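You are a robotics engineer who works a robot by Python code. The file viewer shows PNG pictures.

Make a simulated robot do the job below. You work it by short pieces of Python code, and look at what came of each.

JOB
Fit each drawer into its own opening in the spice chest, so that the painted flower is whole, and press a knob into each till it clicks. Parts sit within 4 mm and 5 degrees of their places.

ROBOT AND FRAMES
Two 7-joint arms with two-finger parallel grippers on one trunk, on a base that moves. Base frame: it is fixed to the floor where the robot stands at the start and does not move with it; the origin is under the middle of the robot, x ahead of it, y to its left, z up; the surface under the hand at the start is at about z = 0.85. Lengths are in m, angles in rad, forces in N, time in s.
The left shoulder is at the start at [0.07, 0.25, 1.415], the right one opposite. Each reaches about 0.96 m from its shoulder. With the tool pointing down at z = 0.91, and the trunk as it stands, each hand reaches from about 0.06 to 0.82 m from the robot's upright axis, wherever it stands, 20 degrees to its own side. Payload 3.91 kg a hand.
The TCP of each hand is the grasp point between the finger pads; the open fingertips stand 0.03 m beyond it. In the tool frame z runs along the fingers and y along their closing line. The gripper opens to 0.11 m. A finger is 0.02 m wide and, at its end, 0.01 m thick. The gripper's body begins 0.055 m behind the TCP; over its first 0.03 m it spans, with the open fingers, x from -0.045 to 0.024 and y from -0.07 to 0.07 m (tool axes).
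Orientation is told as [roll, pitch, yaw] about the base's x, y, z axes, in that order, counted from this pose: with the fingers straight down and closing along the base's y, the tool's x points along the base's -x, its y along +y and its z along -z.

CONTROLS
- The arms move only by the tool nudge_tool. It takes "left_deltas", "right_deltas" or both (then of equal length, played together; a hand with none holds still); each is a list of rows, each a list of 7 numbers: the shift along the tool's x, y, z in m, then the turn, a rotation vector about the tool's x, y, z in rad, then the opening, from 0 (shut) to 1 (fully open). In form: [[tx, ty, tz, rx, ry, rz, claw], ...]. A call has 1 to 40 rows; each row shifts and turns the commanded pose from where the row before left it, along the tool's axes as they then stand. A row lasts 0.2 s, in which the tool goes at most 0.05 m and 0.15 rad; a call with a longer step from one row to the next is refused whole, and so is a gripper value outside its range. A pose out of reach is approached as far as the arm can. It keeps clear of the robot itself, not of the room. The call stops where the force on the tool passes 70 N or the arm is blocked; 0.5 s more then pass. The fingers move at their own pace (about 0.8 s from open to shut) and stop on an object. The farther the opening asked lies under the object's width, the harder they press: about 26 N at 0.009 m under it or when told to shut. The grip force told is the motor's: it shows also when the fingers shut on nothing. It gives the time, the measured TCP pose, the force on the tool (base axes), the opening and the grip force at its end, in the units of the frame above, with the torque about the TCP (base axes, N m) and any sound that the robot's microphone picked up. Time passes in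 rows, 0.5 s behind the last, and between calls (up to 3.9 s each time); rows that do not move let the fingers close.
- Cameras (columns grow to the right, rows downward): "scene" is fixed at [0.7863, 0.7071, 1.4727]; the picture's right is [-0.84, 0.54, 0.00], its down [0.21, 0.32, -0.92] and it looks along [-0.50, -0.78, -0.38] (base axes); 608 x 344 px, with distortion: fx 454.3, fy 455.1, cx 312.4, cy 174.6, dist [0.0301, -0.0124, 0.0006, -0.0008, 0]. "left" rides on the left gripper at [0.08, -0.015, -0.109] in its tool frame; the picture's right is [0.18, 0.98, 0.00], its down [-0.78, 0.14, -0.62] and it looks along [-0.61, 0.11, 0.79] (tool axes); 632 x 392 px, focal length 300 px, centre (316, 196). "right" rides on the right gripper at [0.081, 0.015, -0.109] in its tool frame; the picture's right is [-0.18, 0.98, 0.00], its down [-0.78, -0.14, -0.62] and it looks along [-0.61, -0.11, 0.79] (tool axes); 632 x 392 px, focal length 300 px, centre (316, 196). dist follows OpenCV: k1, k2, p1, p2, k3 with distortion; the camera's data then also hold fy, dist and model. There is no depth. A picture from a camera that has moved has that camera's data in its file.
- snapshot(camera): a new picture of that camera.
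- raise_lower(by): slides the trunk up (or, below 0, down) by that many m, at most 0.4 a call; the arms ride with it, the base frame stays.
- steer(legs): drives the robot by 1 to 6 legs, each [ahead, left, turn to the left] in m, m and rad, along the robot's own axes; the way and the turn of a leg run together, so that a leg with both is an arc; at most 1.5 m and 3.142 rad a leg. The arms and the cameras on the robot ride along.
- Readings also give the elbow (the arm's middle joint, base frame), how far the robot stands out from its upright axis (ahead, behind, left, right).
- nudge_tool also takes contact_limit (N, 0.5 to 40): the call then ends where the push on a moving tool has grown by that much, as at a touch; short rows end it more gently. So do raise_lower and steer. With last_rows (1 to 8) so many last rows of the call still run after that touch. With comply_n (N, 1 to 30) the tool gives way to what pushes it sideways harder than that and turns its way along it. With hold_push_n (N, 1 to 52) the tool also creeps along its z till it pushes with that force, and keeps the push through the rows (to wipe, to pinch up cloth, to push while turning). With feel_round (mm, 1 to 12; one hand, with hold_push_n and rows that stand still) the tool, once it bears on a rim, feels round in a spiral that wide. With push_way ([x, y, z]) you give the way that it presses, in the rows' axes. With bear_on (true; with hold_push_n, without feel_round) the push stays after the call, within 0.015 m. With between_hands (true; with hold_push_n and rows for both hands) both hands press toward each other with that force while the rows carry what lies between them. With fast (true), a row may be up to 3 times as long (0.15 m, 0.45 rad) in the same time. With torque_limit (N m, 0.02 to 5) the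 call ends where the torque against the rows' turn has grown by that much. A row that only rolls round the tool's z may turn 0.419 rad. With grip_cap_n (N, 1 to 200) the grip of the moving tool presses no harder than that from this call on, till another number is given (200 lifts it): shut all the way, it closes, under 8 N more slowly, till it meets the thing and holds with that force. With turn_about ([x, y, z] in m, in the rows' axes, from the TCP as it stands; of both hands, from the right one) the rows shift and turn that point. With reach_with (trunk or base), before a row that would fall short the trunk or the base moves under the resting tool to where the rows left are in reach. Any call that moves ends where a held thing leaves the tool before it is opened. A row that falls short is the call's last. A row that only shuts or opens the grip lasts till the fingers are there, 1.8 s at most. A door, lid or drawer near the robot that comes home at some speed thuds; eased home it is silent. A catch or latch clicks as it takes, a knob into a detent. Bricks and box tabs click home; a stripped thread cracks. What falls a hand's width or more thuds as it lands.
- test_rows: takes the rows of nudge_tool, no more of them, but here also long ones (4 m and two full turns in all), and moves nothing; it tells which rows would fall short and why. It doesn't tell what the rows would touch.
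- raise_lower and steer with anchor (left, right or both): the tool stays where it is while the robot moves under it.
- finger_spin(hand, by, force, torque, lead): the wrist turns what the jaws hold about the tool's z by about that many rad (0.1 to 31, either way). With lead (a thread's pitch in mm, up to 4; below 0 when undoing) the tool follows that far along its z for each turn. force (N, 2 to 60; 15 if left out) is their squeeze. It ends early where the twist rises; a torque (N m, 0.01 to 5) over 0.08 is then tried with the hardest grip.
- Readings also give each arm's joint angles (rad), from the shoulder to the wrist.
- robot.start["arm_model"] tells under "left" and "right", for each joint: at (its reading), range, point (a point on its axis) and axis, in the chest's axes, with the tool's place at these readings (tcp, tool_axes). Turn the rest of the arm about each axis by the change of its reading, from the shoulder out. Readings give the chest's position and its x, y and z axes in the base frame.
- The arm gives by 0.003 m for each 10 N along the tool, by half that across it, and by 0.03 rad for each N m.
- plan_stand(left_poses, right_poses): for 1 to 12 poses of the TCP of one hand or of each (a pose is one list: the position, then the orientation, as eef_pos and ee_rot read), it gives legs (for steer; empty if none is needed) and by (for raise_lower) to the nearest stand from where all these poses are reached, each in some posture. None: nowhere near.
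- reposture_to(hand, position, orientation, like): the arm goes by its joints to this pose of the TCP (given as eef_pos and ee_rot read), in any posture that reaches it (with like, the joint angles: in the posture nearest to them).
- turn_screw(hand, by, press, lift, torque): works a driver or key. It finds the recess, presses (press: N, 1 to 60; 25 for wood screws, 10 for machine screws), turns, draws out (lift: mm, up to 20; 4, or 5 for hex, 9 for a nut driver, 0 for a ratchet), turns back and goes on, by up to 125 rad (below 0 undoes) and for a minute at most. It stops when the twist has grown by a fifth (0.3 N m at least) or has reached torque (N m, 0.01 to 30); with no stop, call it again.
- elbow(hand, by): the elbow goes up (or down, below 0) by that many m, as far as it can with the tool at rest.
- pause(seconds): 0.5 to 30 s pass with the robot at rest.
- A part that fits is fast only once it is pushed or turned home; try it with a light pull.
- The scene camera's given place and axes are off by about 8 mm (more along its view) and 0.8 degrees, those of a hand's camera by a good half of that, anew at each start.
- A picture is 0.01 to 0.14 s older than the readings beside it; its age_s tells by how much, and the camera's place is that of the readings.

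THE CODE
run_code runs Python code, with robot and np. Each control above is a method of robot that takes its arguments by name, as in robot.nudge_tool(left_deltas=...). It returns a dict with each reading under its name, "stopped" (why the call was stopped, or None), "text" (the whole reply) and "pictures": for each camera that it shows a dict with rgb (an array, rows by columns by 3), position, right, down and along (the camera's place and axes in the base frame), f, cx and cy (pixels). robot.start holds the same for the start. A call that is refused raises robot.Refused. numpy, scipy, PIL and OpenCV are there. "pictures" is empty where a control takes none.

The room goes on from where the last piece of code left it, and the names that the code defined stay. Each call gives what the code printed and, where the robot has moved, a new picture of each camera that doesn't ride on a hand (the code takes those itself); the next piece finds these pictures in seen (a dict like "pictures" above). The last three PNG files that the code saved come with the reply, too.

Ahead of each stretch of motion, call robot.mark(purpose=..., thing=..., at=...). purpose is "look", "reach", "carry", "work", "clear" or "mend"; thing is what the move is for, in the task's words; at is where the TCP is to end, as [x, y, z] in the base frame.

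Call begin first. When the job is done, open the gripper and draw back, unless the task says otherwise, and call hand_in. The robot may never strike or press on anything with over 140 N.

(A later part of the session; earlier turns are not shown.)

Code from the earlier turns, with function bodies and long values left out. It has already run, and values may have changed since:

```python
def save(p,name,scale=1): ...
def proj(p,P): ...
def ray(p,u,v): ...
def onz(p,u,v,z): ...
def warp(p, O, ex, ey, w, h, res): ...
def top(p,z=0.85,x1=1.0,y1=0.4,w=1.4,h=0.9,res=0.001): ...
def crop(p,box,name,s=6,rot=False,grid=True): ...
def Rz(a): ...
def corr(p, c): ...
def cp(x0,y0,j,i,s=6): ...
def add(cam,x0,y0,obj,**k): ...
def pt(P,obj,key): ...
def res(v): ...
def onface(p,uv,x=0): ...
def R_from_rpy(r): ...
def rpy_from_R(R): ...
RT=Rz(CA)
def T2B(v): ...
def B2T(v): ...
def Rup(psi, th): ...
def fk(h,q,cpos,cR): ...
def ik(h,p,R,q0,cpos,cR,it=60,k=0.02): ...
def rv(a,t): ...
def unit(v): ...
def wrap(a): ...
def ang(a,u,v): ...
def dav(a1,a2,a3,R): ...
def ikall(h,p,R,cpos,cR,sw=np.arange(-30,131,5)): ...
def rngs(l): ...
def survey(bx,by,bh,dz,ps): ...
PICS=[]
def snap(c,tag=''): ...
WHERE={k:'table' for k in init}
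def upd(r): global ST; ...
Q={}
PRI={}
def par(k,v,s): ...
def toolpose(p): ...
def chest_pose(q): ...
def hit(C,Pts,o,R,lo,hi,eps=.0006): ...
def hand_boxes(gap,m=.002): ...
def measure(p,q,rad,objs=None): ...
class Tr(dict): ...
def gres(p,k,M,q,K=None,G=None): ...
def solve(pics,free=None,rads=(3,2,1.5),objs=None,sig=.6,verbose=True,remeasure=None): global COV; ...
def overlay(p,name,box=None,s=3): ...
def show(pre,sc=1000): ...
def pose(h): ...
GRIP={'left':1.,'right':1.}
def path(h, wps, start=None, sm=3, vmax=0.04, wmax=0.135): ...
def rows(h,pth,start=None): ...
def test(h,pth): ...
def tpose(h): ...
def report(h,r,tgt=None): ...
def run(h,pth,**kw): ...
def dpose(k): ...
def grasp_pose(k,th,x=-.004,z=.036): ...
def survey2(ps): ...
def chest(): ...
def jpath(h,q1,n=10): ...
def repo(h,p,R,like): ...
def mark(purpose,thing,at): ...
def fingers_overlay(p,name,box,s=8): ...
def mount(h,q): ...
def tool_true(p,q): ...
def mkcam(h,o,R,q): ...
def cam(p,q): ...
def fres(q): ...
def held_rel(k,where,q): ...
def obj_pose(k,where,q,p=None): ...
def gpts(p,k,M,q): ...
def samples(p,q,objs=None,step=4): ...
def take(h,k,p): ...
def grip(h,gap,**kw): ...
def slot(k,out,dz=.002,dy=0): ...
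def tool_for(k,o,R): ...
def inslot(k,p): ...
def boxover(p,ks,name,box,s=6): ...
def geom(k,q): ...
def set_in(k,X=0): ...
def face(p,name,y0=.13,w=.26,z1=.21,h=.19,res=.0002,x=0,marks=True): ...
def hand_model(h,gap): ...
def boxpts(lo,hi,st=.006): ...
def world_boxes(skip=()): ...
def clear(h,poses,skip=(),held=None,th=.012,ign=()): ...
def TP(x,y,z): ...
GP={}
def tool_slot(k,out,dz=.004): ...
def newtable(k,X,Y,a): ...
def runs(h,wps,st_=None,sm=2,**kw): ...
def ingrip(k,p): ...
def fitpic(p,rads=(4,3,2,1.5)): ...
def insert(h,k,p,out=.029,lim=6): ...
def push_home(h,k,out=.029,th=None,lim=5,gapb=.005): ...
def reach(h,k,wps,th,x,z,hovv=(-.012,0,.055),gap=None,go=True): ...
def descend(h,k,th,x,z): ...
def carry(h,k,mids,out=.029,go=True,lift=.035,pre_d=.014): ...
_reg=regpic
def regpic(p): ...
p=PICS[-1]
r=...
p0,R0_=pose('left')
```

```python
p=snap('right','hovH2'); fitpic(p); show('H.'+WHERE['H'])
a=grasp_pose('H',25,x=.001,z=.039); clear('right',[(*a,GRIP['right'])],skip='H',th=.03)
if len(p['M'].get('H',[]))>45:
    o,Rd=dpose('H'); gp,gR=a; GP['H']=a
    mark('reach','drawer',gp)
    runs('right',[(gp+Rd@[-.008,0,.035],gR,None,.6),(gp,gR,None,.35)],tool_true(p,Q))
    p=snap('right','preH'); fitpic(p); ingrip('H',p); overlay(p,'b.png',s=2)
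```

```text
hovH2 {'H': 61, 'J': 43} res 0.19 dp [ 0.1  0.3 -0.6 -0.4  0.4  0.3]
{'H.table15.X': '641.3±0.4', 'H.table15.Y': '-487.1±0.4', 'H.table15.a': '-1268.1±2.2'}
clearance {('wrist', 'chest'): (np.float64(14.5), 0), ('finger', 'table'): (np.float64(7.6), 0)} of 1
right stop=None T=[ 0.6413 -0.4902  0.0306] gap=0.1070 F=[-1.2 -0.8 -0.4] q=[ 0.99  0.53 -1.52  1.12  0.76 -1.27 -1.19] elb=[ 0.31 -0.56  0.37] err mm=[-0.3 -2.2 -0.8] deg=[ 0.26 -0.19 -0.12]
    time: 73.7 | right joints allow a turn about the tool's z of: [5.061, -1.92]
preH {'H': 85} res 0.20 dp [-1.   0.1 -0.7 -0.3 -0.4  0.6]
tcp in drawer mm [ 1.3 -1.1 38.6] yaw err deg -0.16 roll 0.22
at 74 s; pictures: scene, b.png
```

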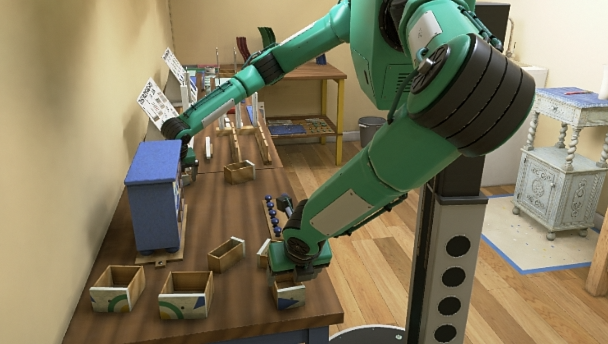

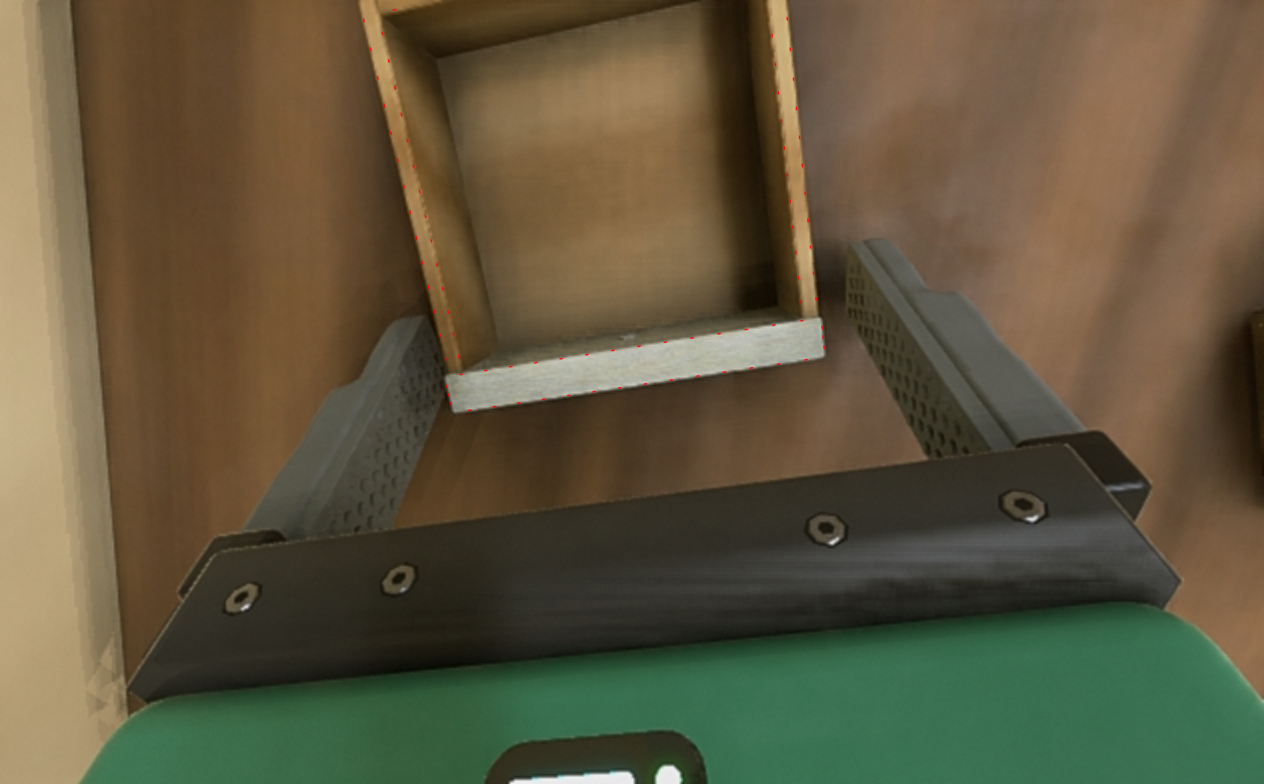

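```python
def grab(h,k):
    pre=PICS[-1]; grip(h,Q[k+'.w']-.010); take(h,k,pre)
    p=snap(h,'held'+k); fitpic(p); show(k+'.'+WHERE[k])
grab('right','H')
carry('right','H',[(TP(.54,-.46,.13),Rup(-58,25),None),(TP(.48,-.33,.185),Rup(-25,25),None)],out=.028)
```

```text
right stop=None T=[ 0.6405 -0.4882  0.0305] gap=0.0859 F=[-0.7  0.4 -1.2] q=[ 0.99  0.52 -1.52  1.12  0.76 -1.27 -1.19] elb=[ 0.32 -0.56  0.36]
    time: 74.2 | right joints allow a turn about the tool's z of: [5.061, -1.92]
    grip force 25.6
heldH {'H': 82} res 0.25 dp [ 0.8  0.7 -0.6  0.1  0.4 -0. ]
{'H.held3.x': '0.7±0.6', 'H.held3.y': '-0.3±0.4', 'H.held3.z': '0.2±0.4', 'H.held3.r': '0.9±3.9', 'H.held3.p': '-3.8±4.3', 'H.held3.a': '4.9±2.6'}
clearance {('finger', 'table'): (np.float64(11.5), 0), ('held', 'table'): (np.float64(4.6), 0), ('held', 'chest'): (np.float64(10.8), 16)} of 17
17 every row is in reach
right stop=None T=[ 0.5061 -0.1816  0.1879] gap=0.0859 F=[-0.2  0.3 -0.8] q=[ 1.17  0.45 -1.68  1.98  0.69 -1.42 -1.64] elb=[ 0.36 -0.54  0.41] err mm=[ 0.2 -0.6 -1.5] deg=[-0.42  0.23 -0.23]
    time: 78.0 | right joints allow a turn about the tool's z of: [4.712, -2.094]
insH {'B': 55, 'E': 51, 'H': 60, 'c': 43} res 0.20 dp [ 1.  -0.  -0.3  1.3  0.3 -0.1]
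H front [-101.9   -0.5    3.4] back [-12.7  -0.8   3. ] rpy deg [-0.3   0.23 -0.18]
{'H.held3.x': '0.8±0.4', 'H.held3.y': '-0.3±0.3', 'H.held3.z': '0.3±0.3', 'H.held3.r': '0.9±3.8', 'H.held3.p': '-2.8±3.8', 'H.held3.a': '4.8±2.0'}
at 78 s; pictures: scene, a.png
```

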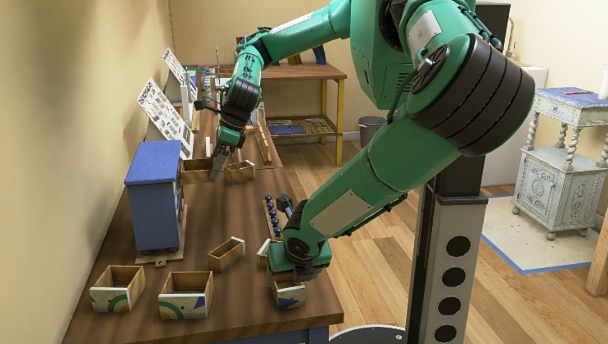

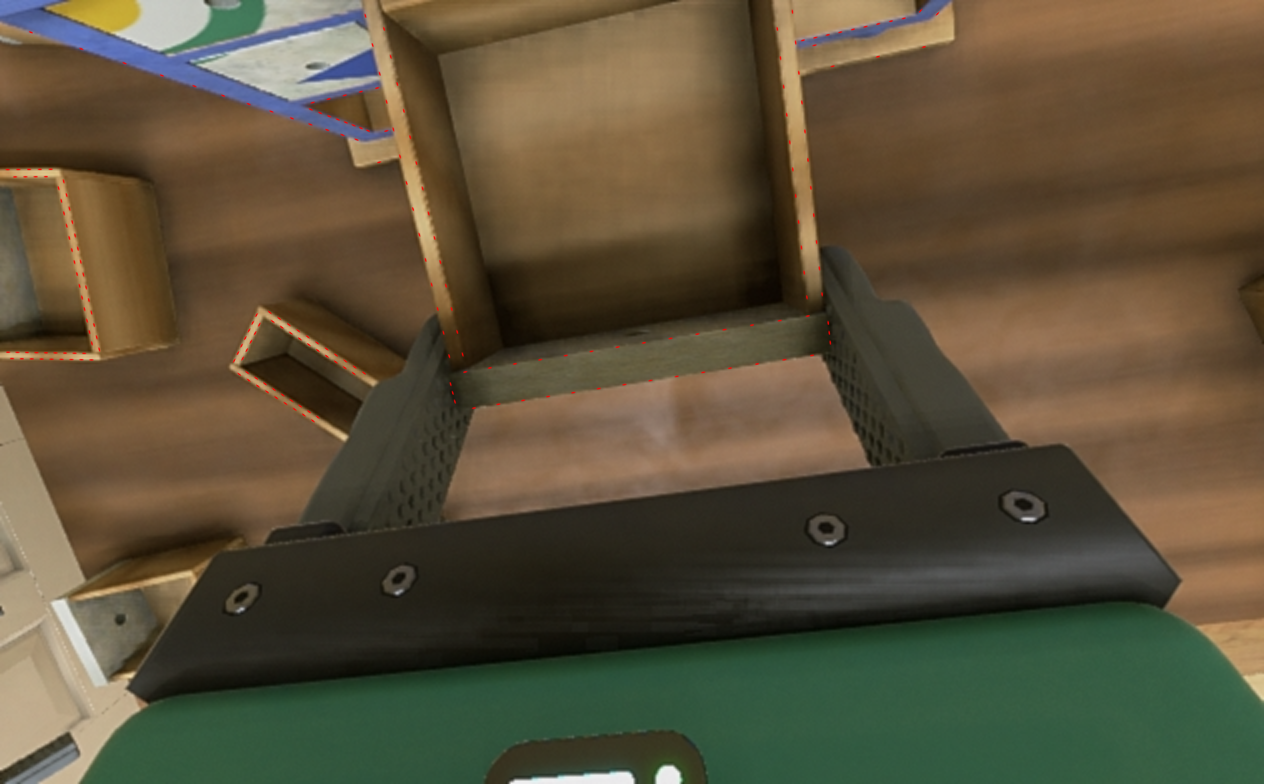

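```python
r=insert('right','H',PICS[-1],out=.029)
if not r['stopped']:
    r=push_home('right','H',out=.03,th=35)
```

```text
right stop=None T=[ 0.5785 -0.1824  0.1881] gap=0.0859 F=[ 0.3  0.1 -0.1] q=[ 1.2   0.41 -1.65  1.78  0.76 -1.31 -1.78] elb=[ 0.37 -0.53  0.42] err mm=[-1.2 -1.3 -0.3] deg=[ 0.04 -0.29  0.43]
    time: 81.8 | right joints allow a turn about the tool's z of: [4.712, -1.745]
clearance {('finger', 'chest'): (np.float64(0.3), 5)} of 6
right stop=None T=[ 0.548  -0.1803  0.1861] gap=0.0581 F=[ 0.2 -0.5  0.2] q=[ 1.16  0.44 -1.71  1.92  0.49 -1.35 -1.62] elb=[ 0.36 -0.54  0.41] err mm=[0.3 0.9 1.7] deg=[-0.09  0.16 -0.22]
    time: 84.0 | right joints allow a turn about the tool's z of: [4.363, -2.094]
right stop=stopped in row 10 (right hand): the force on the tool changed by as much as was asked; the commanded pose now lies on the row's line, as far along as the tool got T=[ 0.5819 -0.1817  0.1835] gap=0.0581 F=[ 0.8  0.3 -0.1] q=[ 1.18  0.42 -1.69  1.82  0.53 -1.29 -1.67] elb=[ 0.37 -0.53  0.41] err mm=[-4.8 -1.4 -2.6] deg=[0.   0.11 0.11]
    time: 86.6 | right joints allow a turn about the tool's z of: [4.189, -2.094] | stopped in row 10 (right hand): the force on the tool changed by as much as was asked; the commanded pose now lies on the row's line, as far along as the tool got
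tip beyond face mm -0.8436277789588983
at 87 s; pictures: scene
```

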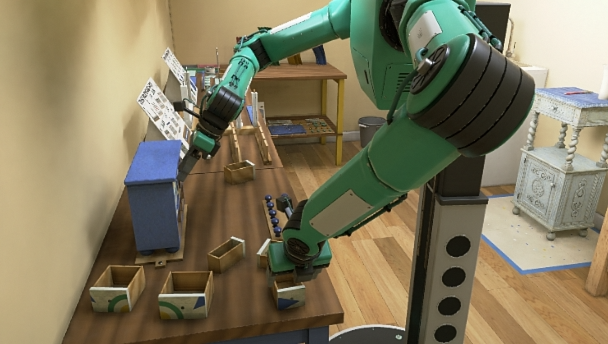

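```python
p0,R0_=pose('right')
reach('right','E',[(p0+RT@[-.04,0,0],R0_,None,.6),(TP(.47,-.08,.14),Rup(35,35),.06)],35,-.002,.04,gap=.058)
```

```text
clearance {('finger', 'chest'): (np.float64(6.1), 0)} of 11
clearance {('block', 'knobs'): (np.float64(12.9), 0), ('finger', 'table'): (np.float64(9.7), 0), ('finger', 'D'): (np.float64(13.7), 0)} of 1
every row is in reach
right stop=None T=[ 0.4574 -0.0484  0.0886] gap=0.0584 F=[-0.2  0.2  0.8] q=[ 1.1   0.27 -1.96  1.82  0.4  -0.87 -2.05] elb=[ 0.37 -0.48  0.38] err mm=[0.7 1.2 1.3] deg=[ 0.09 -0.08  0.17]
    time: 89.4 | right joints allow a turn about the tool's z of: [4.189, -1.92]
hovE {'C': 77, 'D': 51, 'E': 113, 'c': 24} res 0.23 dp [ 0.4  0.4 -0.2  0.3  1.2 -0.1]
{'E.table.X': '466.4±0.2', 'E.table.Y': '-39.5±0.2', 'E.table.a': '804.1±1.3'}
at 89 s; pictures: scene, a.png
```

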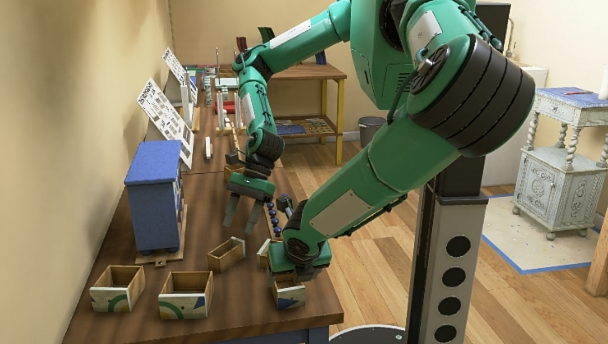

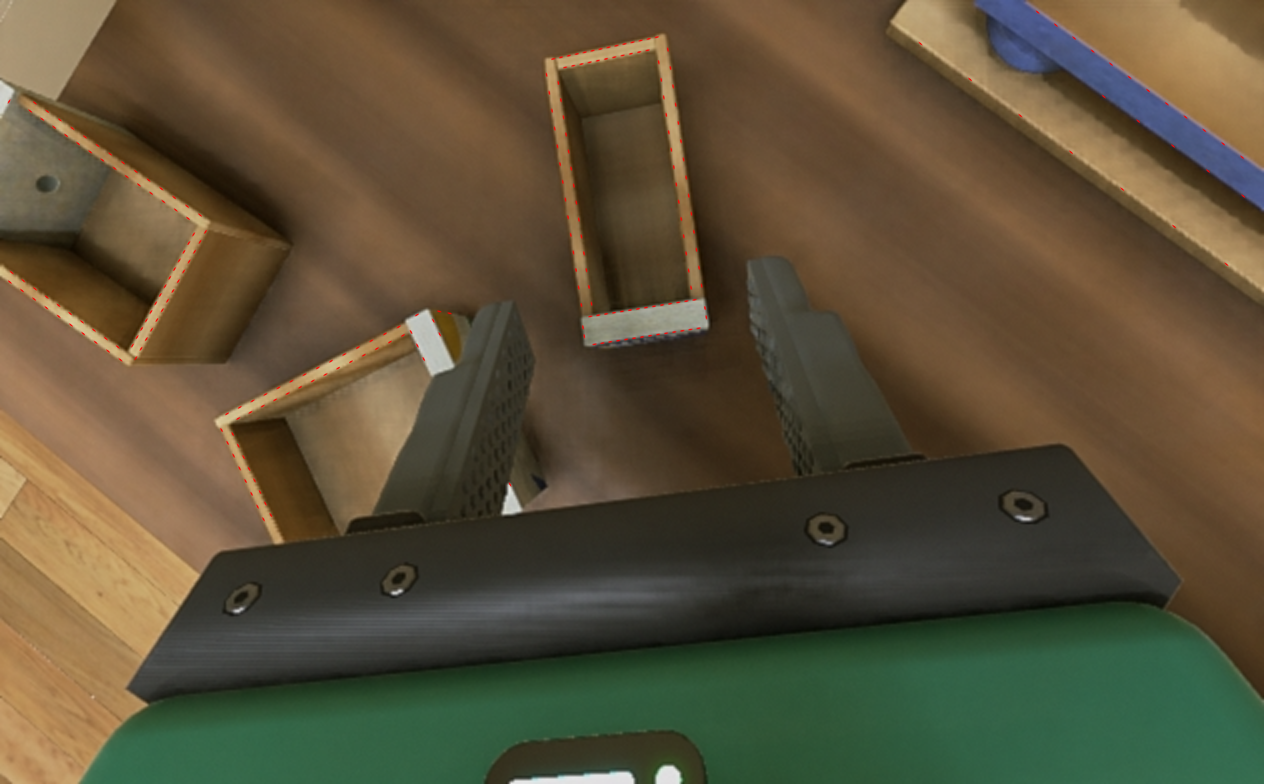

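```python
if descend('right','E',35,-.002,.04):
    grab('right','E')
    carry('right','E',[(TP(.47,-.12,.125),Rup(22,35),None)],out=.029)
```

```text
right stop=None T=[ 0.4656 -0.0396  0.0335] gap=0.0584 F=[ 0.6 -0.1  0.6] q=[ 1.02  0.22 -1.98  1.66  0.34 -0.78 -2.04] elb=[ 0.36 -0.45  0.35] err mm=[0.6 1.3 1.2] deg=[ 0.01 -0.01 -0.52]
    time: 91.0 | right joints allow a turn about the tool's z of: [4.014, -1.745]
preE {'C': 5, 'D': 47, 'E': 86, 'c': 3} res 0.17 dp [-0.6  0.2  0.1  0.4  0.  -1.3]
tcp in drawer mm [-1.3  0.2 40.7] yaw err deg -0.42 roll 0.01
right stop=None T=[ 0.4651 -0.0426  0.0323] gap=0.0381 F=[-1.4 -0.6  1.4] q=[ 1.02  0.22 -1.98  1.66  0.34 -0.78 -2.04] elb=[ 0.36 -0.46  0.35]
    time: 91.5 | right joints allow a turn about the tool's z of: [4.014, -1.745]
    grip force 25.7
heldE {'C': 5, 'D': 55, 'E': 85, 'c': 3} res 0.19 dp [ 0.9 -0.6  0.  -0.9 -0.1  0.1]
{'E.held4.x': '0.8±0.4', 'E.held4.y': '-0.0±0.3', 'E.held4.z': '0.1±0.3', 'E.held4.r': '0.3±3.8', 'E.held4.p': '-1.3±5.0', 'E.held4.a': '0.8±2.4'}
clearance {('finger', 'table'): (np.float64(14.4), 0), ('held', 'table'): (np.float64(4.2), 0), ('held', 'chest'): (np.float64(14.3), 11)} of 12
12 every row is in reach
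right stop=None T=[ 0.5033 -0.2181  0.1395] gap=0.0383 F=[-1.1  0.   0.2] q=[ 1.04  0.55 -1.75  2.    0.33 -1.32 -1.58] elb=[ 0.31 -0.57  0.38] err mm=[0.1 2.7 1.2] deg=[-0.14 -0.31  0.1 ]
    time: 94.4 | right joints allow a turn about the tool's z of: [4.538, -2.094]
insE {'E': 85, 'c': 120} res 0.26 dp [-0.2  0.4  0.8  0.1 -2.3 -0.3]
E front [-102.2    2.2    3.9] back [-13.    2.4   4.2] rpy deg [-0.09 -0.17  0.15]
{'E.held4.x': '0.8±0.4', 'E.held4.y': '-0.1±0.3', 'E.held4.z': '0.0±0.3', 'E.held4.r': '0.4±3.8', 'E.held4.p': '-0.8±4.6', 'E.held4.a': '1.9±1.8'}
at 94 s; pictures: scene, b.png, a.png
```

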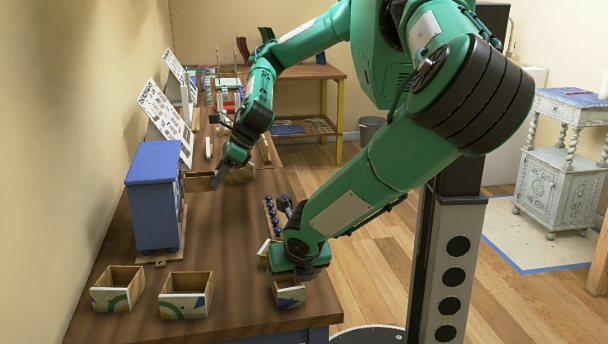

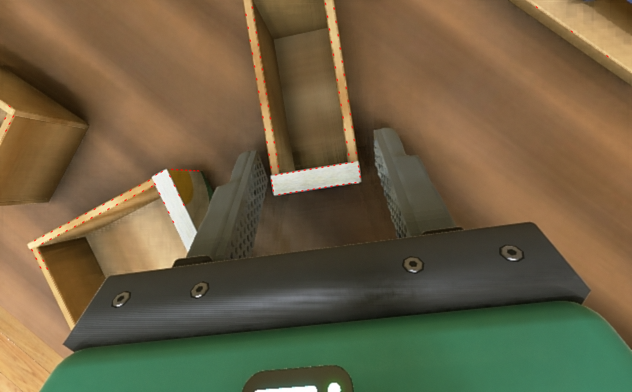

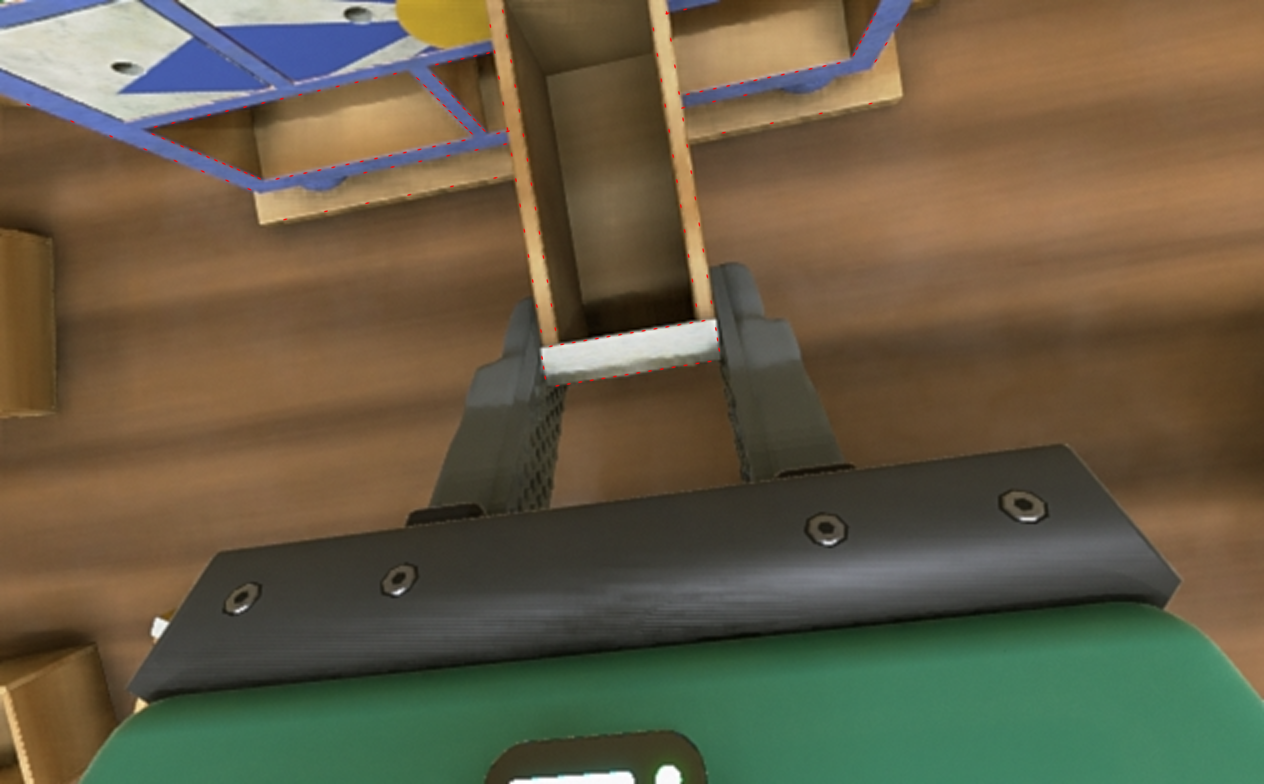

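```python
def carry(h,k,mids,out=.029,go=True,lift=.035,pre_d=.014):
    st_=tool_true(PICS[-1],Q)
    a=tool_for(k,*slot(k,.089+pre_d,.004)); p0,R0_=st_
    wps=[(p0+[0,0,lift],R0_,None,.6)]+mids+[(a[0]+RT@[-.015,0,.002],a[1],None),(*a,None,.3)]
    pth=path(h,wps,start=st_); clear(h,pth,held=k,th=.015)
    c=tool_for(k,*slot(k,out,.003)); t=test(h,pth+[(*c,GRIP[h])]); print(len(pth),t)
    if not go or not t.startswith('every'): return
    mark('carry','drawer',c[0]); runs(h,wps,st_,sm=3)
    p=snap(h,'ins'+k); fitpic(p); inslot(k,p); show(k+'.'+WHERE[k]); overlay(p,'a.png',s=2)
r=insert('right','E',PICS[-1],out=.029)
if not r['stopped']:
    r=push_home('right','E',out=.03)
```

```text
right stop=None T=[ 0.5773 -0.2212  0.1382] gap=0.0383 F=[ 0.2  0.3 -1. ] q=[ 1.09  0.5  -1.7   1.8   0.44 -1.21 -1.68] elb=[ 0.34 -0.56  0.39] err mm=[ 0.2 -0.3  0.7] deg=[-0.17 -0.11 -0.32]
    time: 98.1 | right joints allow a turn about the tool's z of: [4.363, -2.094]
clearance {('finger', 'chest'): (np.float64(0.1), 5)} of 6
right stop=None T=[ 0.5469 -0.2205  0.1363] gap=0.0099 F=[-0.1 -0.4 -0.4] q=[ 1.07  0.52 -1.72  1.88  0.39 -1.25 -1.64] elb=[ 0.33 -0.56  0.39] err mm=[-0.9  0.1  0.8] deg=[-0.09  0.06  0.05]
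    time: 100.2 | right joints allow a turn about the tool's z of: [4.538, -2.094]
right stop=stopped in row 10 (right hand): the force on the tool changed by as much as was asked; the commanded pose now lies on the row's line, as far along as the tool got T=[ 0.5821 -0.2208  0.1357] gap=0.0099 F=[-0.7  0.2  0. ] q=[ 1.09  0.48 -1.7   1.78  0.44 -1.2  -1.69] elb=[ 0.34 -0.55  0.39] err mm=[-4.7 -0.4 -0.6] deg=[0. 0. 0.]
    time: 102.9 | right joints allow a turn about the tool's z of: [4.363, -2.094] | stopped in row 10 (right hand): the force on the tool changed by as much as was asked; the commanded pose now lies on the row's line, as far along as the tool got
tip beyond face mm -0.7310689187529467
at 103 s; pictures: scene
```

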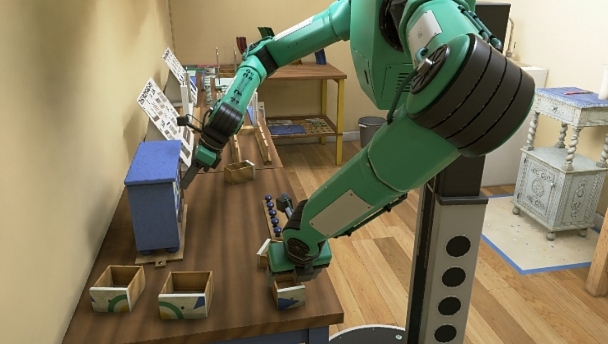

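```python
p0,R0_=pose('right')
GP['J']=grasp_pose('J',48,x=-.004,z=.041); gp,gR=GP['J']
ins=tool_slot('J',.103); end=tool_slot('J',.029)
survey2([('right','J',gp,gR),('right','ins',*ins)])
pth2=path('right',[(p0+RT@[-.04,0,0],R0_,None),(gp+[0,0,.055],gR,None),(gp,gR,None),(gp+[0,0,.05],gR,None),(*ins,None),(*end,None)],sm=.01)
t=test('right',pth2); print(len(pth2),t)
if t.startswith('every'):
    reach('right','J',[(p0+RT@[-.04,0,0],R0_,None,.6),(TP(.42,-.46,.12),Rup(20,46),.078)],48,-.004,.041)
```

```text
right J j6+ -30..70,80..110 j6- -30..65,75..110
      40 [-0.4   0.8  -0.11  1.76  1.25 -0.49  2.42] [-0.08 -0.61  0.3 ]
      40 [-0.4   0.8  -0.11  1.76 -1.89  0.49 -0.72] [-0.08 -0.61  0.3 ]
      70 [-0.13  1.16 -0.69  1.76 -2.22  0.1  -0.05] [-0.01 -0.69  0.39]
      100 [ 0.96  1.24 -2.08  1.76 -1.26 -0.33 -0.68] [ 0.11 -0.72  0.47]
      100 [ 0.96  1.24 -2.08  1.76  1.88  0.33  2.46] [ 0.11 -0.72  0.47]
right ins j6+ 0..35 j6- 10..130
      40 [ 0.04  0.22 -0.75  1.85 -0.35 -1.06 -2.39] [ 0.06 -0.42  0.17]
      70 [ 0.39  0.45 -1.21  1.85 -0.25 -1.19 -1.93] [ 0.17 -0.51  0.22]
      100 [ 0.84  0.48 -1.75  1.85 -0.1  -1.27 -1.48] [ 0.29 -0.54  0.32]
24 every row is in reach
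clearance {('finger', 'chest'): (np.float64(5.5), 0)} of 15
clearance {('body', 'racks'): (np.float64(7.9), 0), ('finger', 'table'): (np.float64(13.5), 0)} of 1
every row is in reach
right stop=None T=[ 0.3784 -0.5384  0.0861] gap=0.0801 F=[-0.5 -1.  -0.1] q=[ 0.47  1.4  -1.43  1.92 -0.87 -0.16 -1.18] elb=[ 0.03 -0.74  0.49] err mm=[ 0.   0.2 -2.2] deg=[ 0.2   0.2  -0.07]
    time: 107.0 | right joints allow a turn about the tool's z of: [6.283, -2.094]
hovJ {'J': 116} res 0.18 dp [ 0.8  0.6  0.   0.   1.5 -0.4]
{'J.table.X': '393.0±0.3', 'J.table.Y': '-532.2±0.3', 'J.table.a': '419.0±1.6'}
at 107 s; pictures: scene, a.png
```

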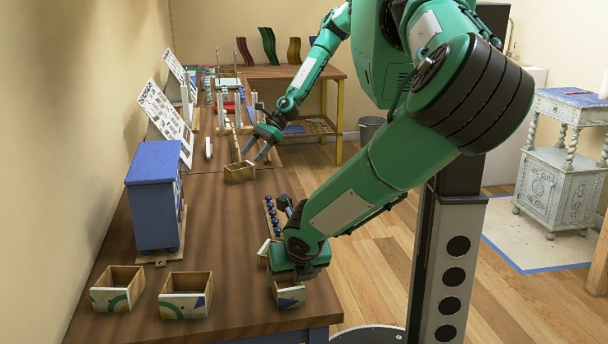

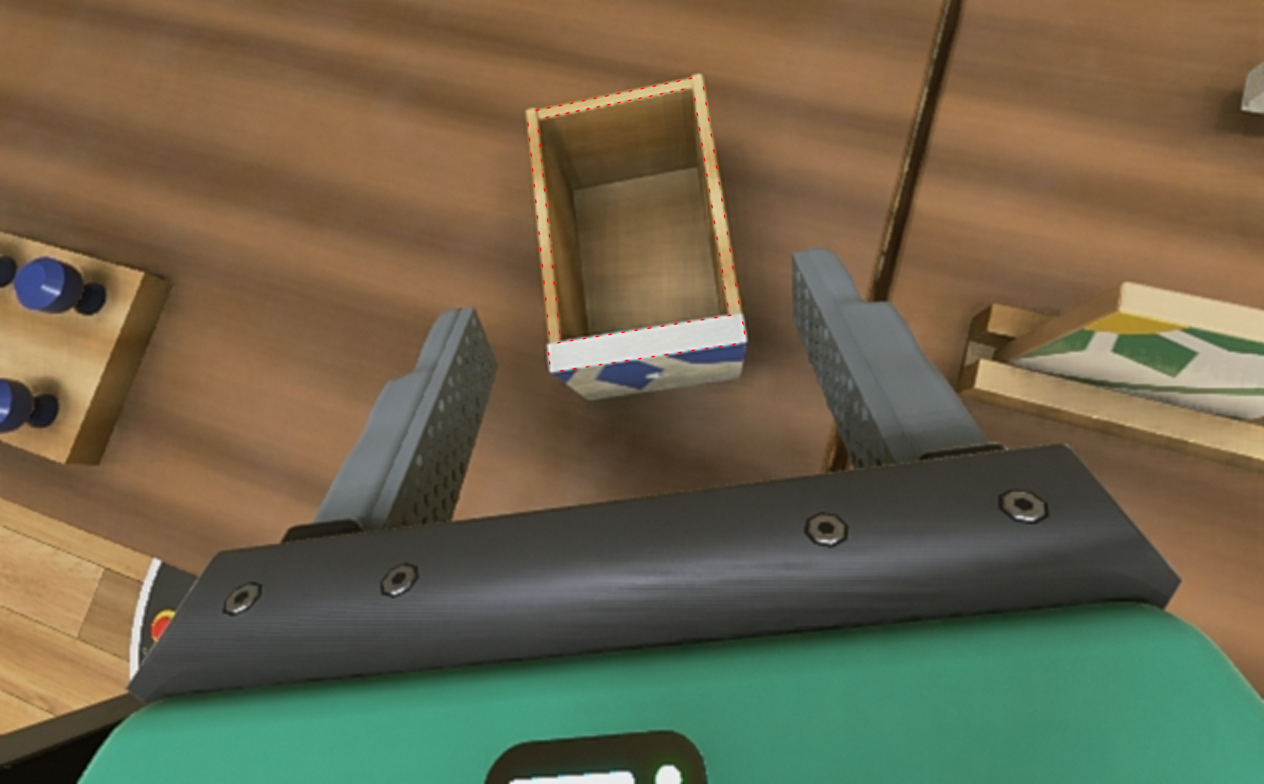

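```python
def tri(obs):
    A=np.zeros((3,3));b=np.zeros(3)
    for p,uv in obs:
        K=cam(p,Q); d=ray(K,*uv); M=np.eye(3)-np.outer(d,d); A+=M; b+=M@K['position']
    X=np.linalg.solve(A,b); return X,[np.round(proj(cam(p,Q),X)-uv,1) for p,uv in obs]
p=PICS[-1]; K=cam(p,Q)
print('rack end',[B2T(onz(K,*cp(0,0,j,i,2),.85)) for j,i in [(958,392),(972,320)]])
X,e=tri([(p,cp(0,0,1125,283,2)),(PICS[4],cp(0,0,528,80,2))]); print('tile top',B2T(X),e)
gp,gR=GP['J']; pts=np.concatenate([boxpts(lo,hi)@gR.T+gp for n,lo,hi in hand_model('right',.08)]); T_=np.array([B2T(x) for x in pts]); print(T_[T_[:,2]<.12][:,1].min(),T_[:,1].min())
```

```text
rack end [array([ 0.4199, -0.6334, -0.0079]), array([ 0.4469, -0.6324, -0.0079])]
tile top [ 0.3281 -0.5792  0.2383] [array([nan, nan]), array([42., 17.])]
-0.6486619012332663 -0.6640912980230849
at 107 s; pictures: none, as the robot has not moved
```

```python
crop(PICS[4],(190,0,330,140),'a.png',8)
K4=cam(PICS[4],Q); K=cam(PICS[-1],Q)
d=ray(K,*cp(0,0,1123,284,2))
for z in (.05,.07,.09,.11):
    X=K['position']+d*((.85+z-K['position'][2])/d[2]); print(z,B2T(X),proj(K4,X))
print([B2T(onz(K4,*cp(0,0,j,i,2),.85)) for j,i in [(545,35),(555,75),(597,180),(605,212)]])
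```

```text
0.05 [ 0.4473 -0.6519  0.0421] [290.549  117.1002]
0.07 [ 0.4373 -0.6415  0.0621] [293.6456 114.5063]
0.09 [ 0.4274 -0.6312  0.0821] [297.074  111.6345]
0.11 [ 0.4174 -0.6209  0.1021] [300.8905 108.4376]
[array([ 0.3121, -0.6318, -0.0079]), array([ 0.339 , -0.6351, -0.0079]), array([ 0.4242, -0.6326, -0.0079]), array([ 0.4525, -0.6356, -0.0079])]
at 107 s; pictures: a.png
```

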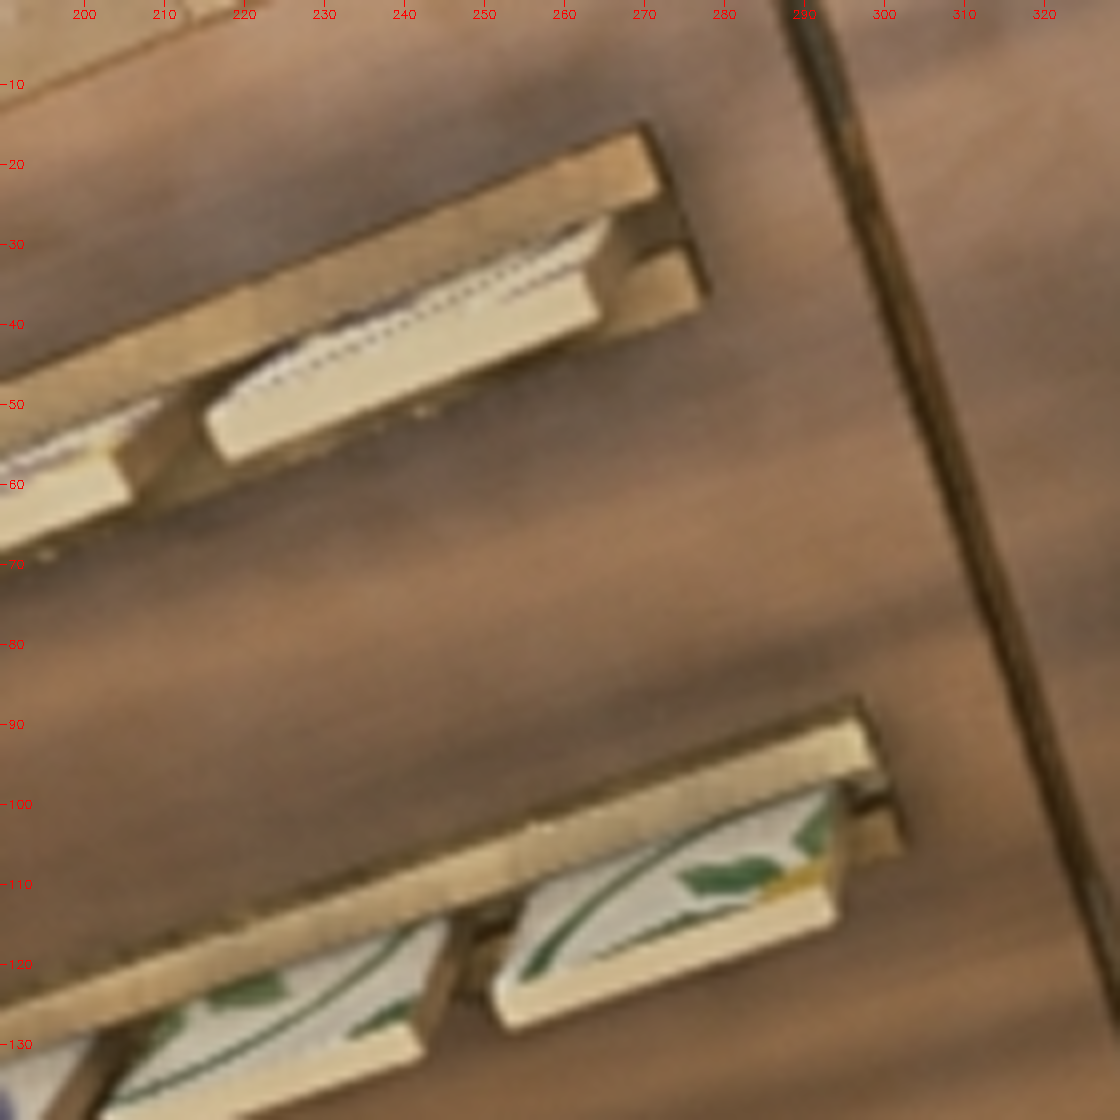

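```python
if descend('right','J',48,-.004,.042):
    grab('right','J')
    carry('right','J',[(TP(.42,-.46,.11),Rup(18,48),None),(TP(.47,-.28,.1),Rup(4,48),None)],out=.029)
```

```text
right stop=None T=[ 0.3886 -0.5336  0.0341] gap=0.0801 F=[-0.   0.1  1. ] q=[ 0.39  1.28 -1.37  1.78 -1.07 -0.15 -1.02] elb=[ 0.05 -0.72  0.44] err mm=[-0.7  0.2 -0.2] deg=[0.2  0.2  0.06]
    time: 108.4 | right joints allow a turn about the tool's z of: [6.283, -2.269]
preJ {'J': 98} res 0.28 dp [ 0.5  0.6  0.3 -0.1  1.7  0.1]
tcp in drawer mm [-3.4 -0.1 42.1] yaw err deg 0.01 roll 0.35
right stop=None T=[ 0.3899 -0.5343  0.0335] gap=0.0583 F=[-0.1 -0.4 -0.3] q=[ 0.39  1.28 -1.36  1.78 -1.08 -0.15 -1.02] elb=[ 0.05 -0.72  0.44]
    time: 109.2 | right joints allow a turn about the tool's z of: [6.283, -2.269]
    grip force 26.3
heldJ {'J': 97} res 0.24 dp [ 0.1  0.7  0.2  0.1 -0.4  0.1]
{'J.held5.x': '0.3±0.7', 'J.held5.y': '-0.3±0.4', 'J.held5.z': '-0.0±0.4', 'J.held5.r': '1.5±3.7', 'J.held5.p': '5.4±3.0', 'J.held5.a': '6.9±2.4'}
clearance {('body', 'racks'): (np.float64(8.8), 0), ('held', 'table'): (np.float64(3.5), 0), ('held', 'chest'): (np.float64(14.3), 14)} of 15
15 every row is in reach
right stop=None T=[ 0.4978 -0.1951  0.0769] gap=0.0583 F=[0.5 0.1 0.4] q=[ 0.77  0.49 -1.68  1.86 -0.14 -1.28 -1.54] elb=[ 0.27 -0.55  0.3 ] err mm=[-3.5  0.1 -0.6] deg=[-0.31 -0.13  0.27]
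    time: 113.4 | right joints allow a turn about the tool's z of: [4.014, -2.269]
insJ {'J': 97, 'c': 77} res 0.21 dp [ 0.4 -0.3 -0.1  0.9 -0.5 -0.1]
J front [-105.8    0.4    3.9] back [-16.5   1.    4.1] rpy deg [-0.2  -0.09  0.36]
{'J.held5.x': '0.4±0.4', 'J.held5.y': '-0.3±0.3', 'J.held5.z': '-0.0±0.3', 'J.held5.r': '2.1±3.4', 'J.held5.p': '5.8±2.3', 'J.held5.a': '7.2±1.6'}
at 113 s; pictures: scene, b.png, a.png
```

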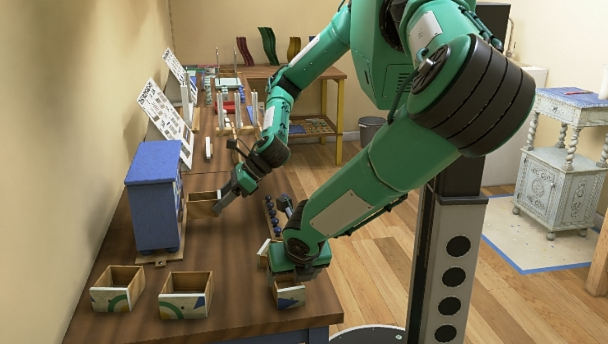

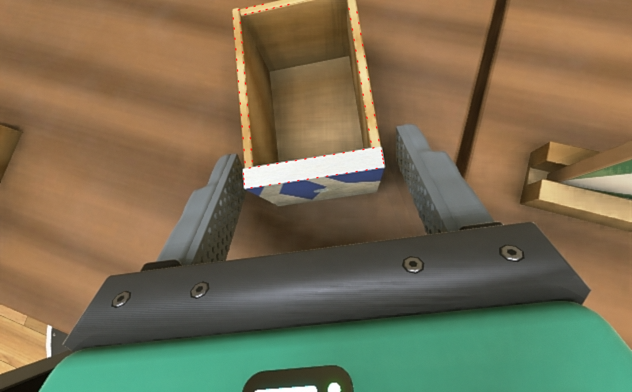

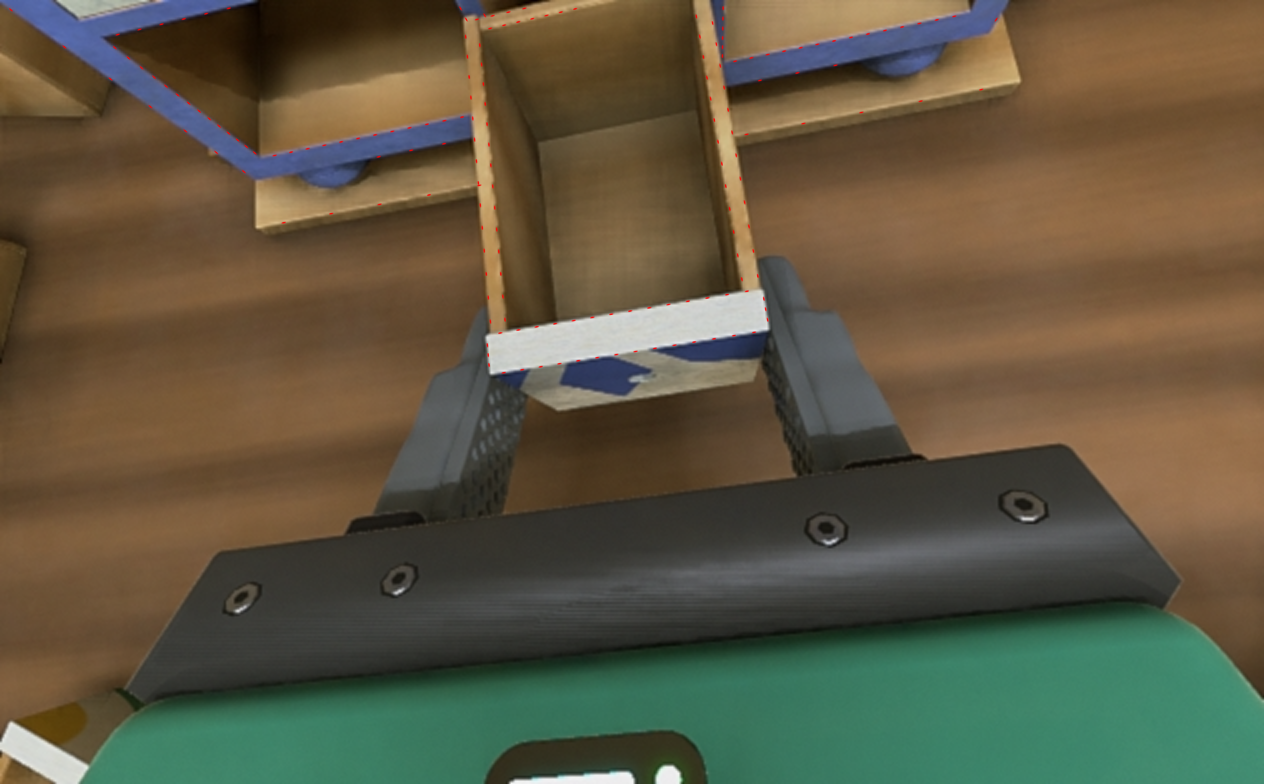

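```python
r=insert('right','J',PICS[-1],out=.03)
if not r['stopped']:
    r=push_home('right','J',out=.031)
    p=snap('right','homeJ'); fitpic(p); overlay(p,'a.png',s=2)
```

```text
right stop=None T=[ 0.5728 -0.1955  0.0773] gap=0.0583 F=[-0.7  0.2  0.1] q=[ 0.84  0.43 -1.63  1.69 -0.04 -1.16 -1.59] elb=[ 0.3  -0.53  0.31] err mm=[-1.4 -0.3  0.8] deg=[-0.27 -0.05 -0.17]
    time: 117.3 | right joints allow a turn about the tool's z of: [3.665, -2.269]
clearance {('finger', 'chest'): (np.float64(0.0), 5)} of 6
right stop=None T=[ 0.5438 -0.1962  0.0716] gap=0.0302 F=[0.4 0.5 0. ] q=[ 0.8   0.45 -1.64  1.74 -0.09 -1.19 -1.56] elb=[ 0.28 -0.53  0.3 ] err mm=[ 0.7 -1.1  0.2] deg=[ 0.38 -0.   -0.09]
    time: 119.2 | right joints allow a turn about the tool's z of: [3.84, -2.269]
right stop=stopped in row 10 (right hand): the force on the tool changed by as much as was asked; the commanded pose now lies on the row's line, as far along as the tool got T=[ 0.5792 -0.194   0.0702] gap=0.0302 F=[-1.   0.5 -0.3] q=[ 0.83  0.42 -1.62  1.66 -0.04 -1.14 -1.59] elb=[ 0.3  -0.52  0.31] err mm=[-3.9  2.1 -1.4] deg=[ 0.04 -0.    0.27]
    time: 121.8 | right joints allow a turn about the tool's z of: [3.665, -2.269] | stopped in row 10 (right hand): the force on the tool changed by as much as was asked; the commanded pose now lies on the row's line, as far along as the tool got
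tip beyond face mm 0.1485087046214162
homeJ {'c': 154} res 0.23 dp [-0.1 -0.  -0.6 -1.1 -0.4  1. ]
at 122 s; pictures: scene, a.png
```

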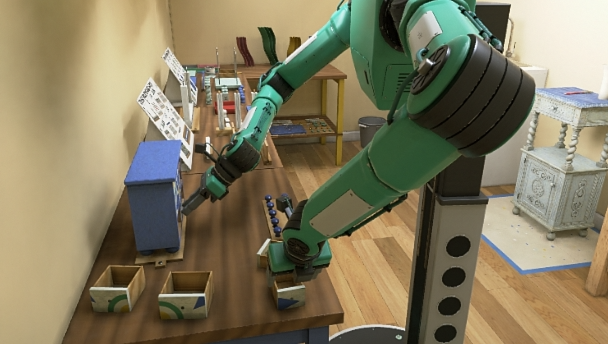

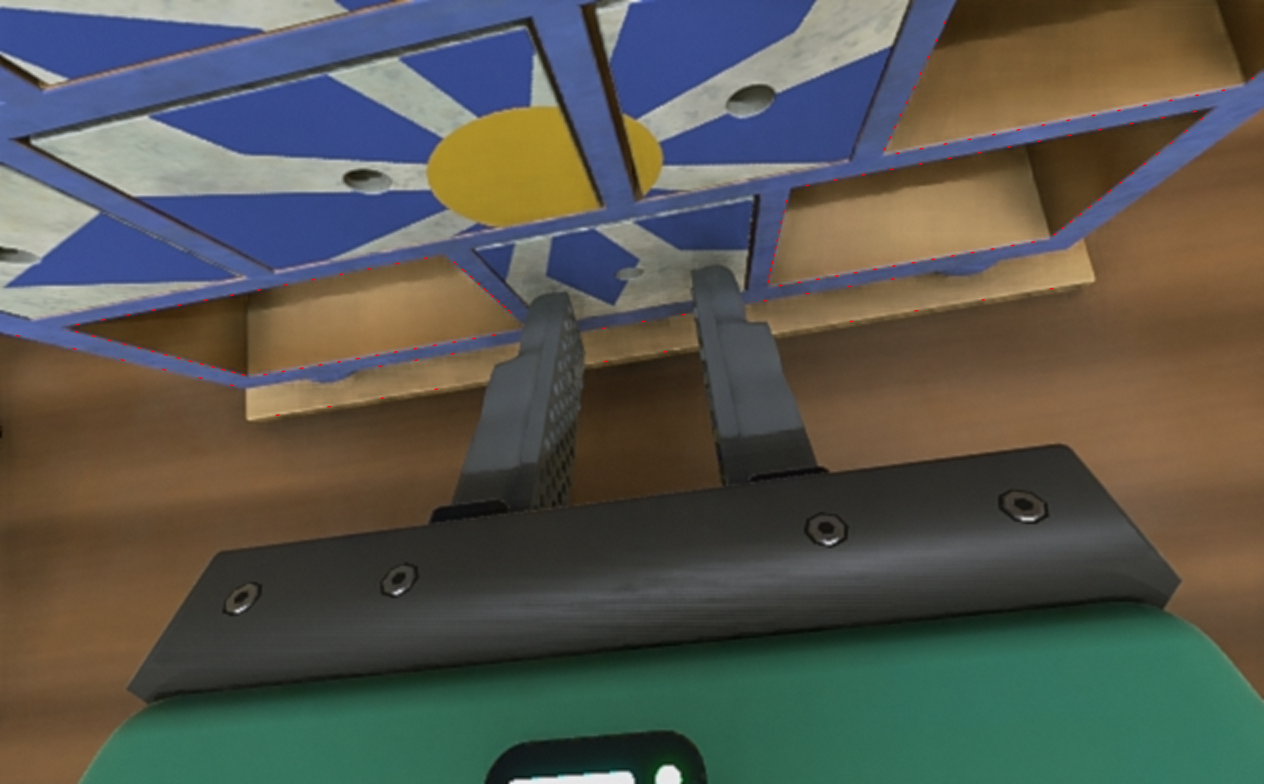

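```python
byt={p['tag']:p for p in PICS}
def cropg(p,box,name,s=8,g=.6):
    q=dict(p); q['rgb']=255*(p['rgb']/255.)**g; crop(q,box,name,s)
cropg(byt['preI'],(0,0,205,210),'a.png',6)
cropg(byt['preG'],(470,20,632,200),'b.png',7)
cropg(byt['hovJ'],(0,105,100,240),'c.png',8)
```

```text
at 122 s; pictures: a.png, b.png, c.png
```

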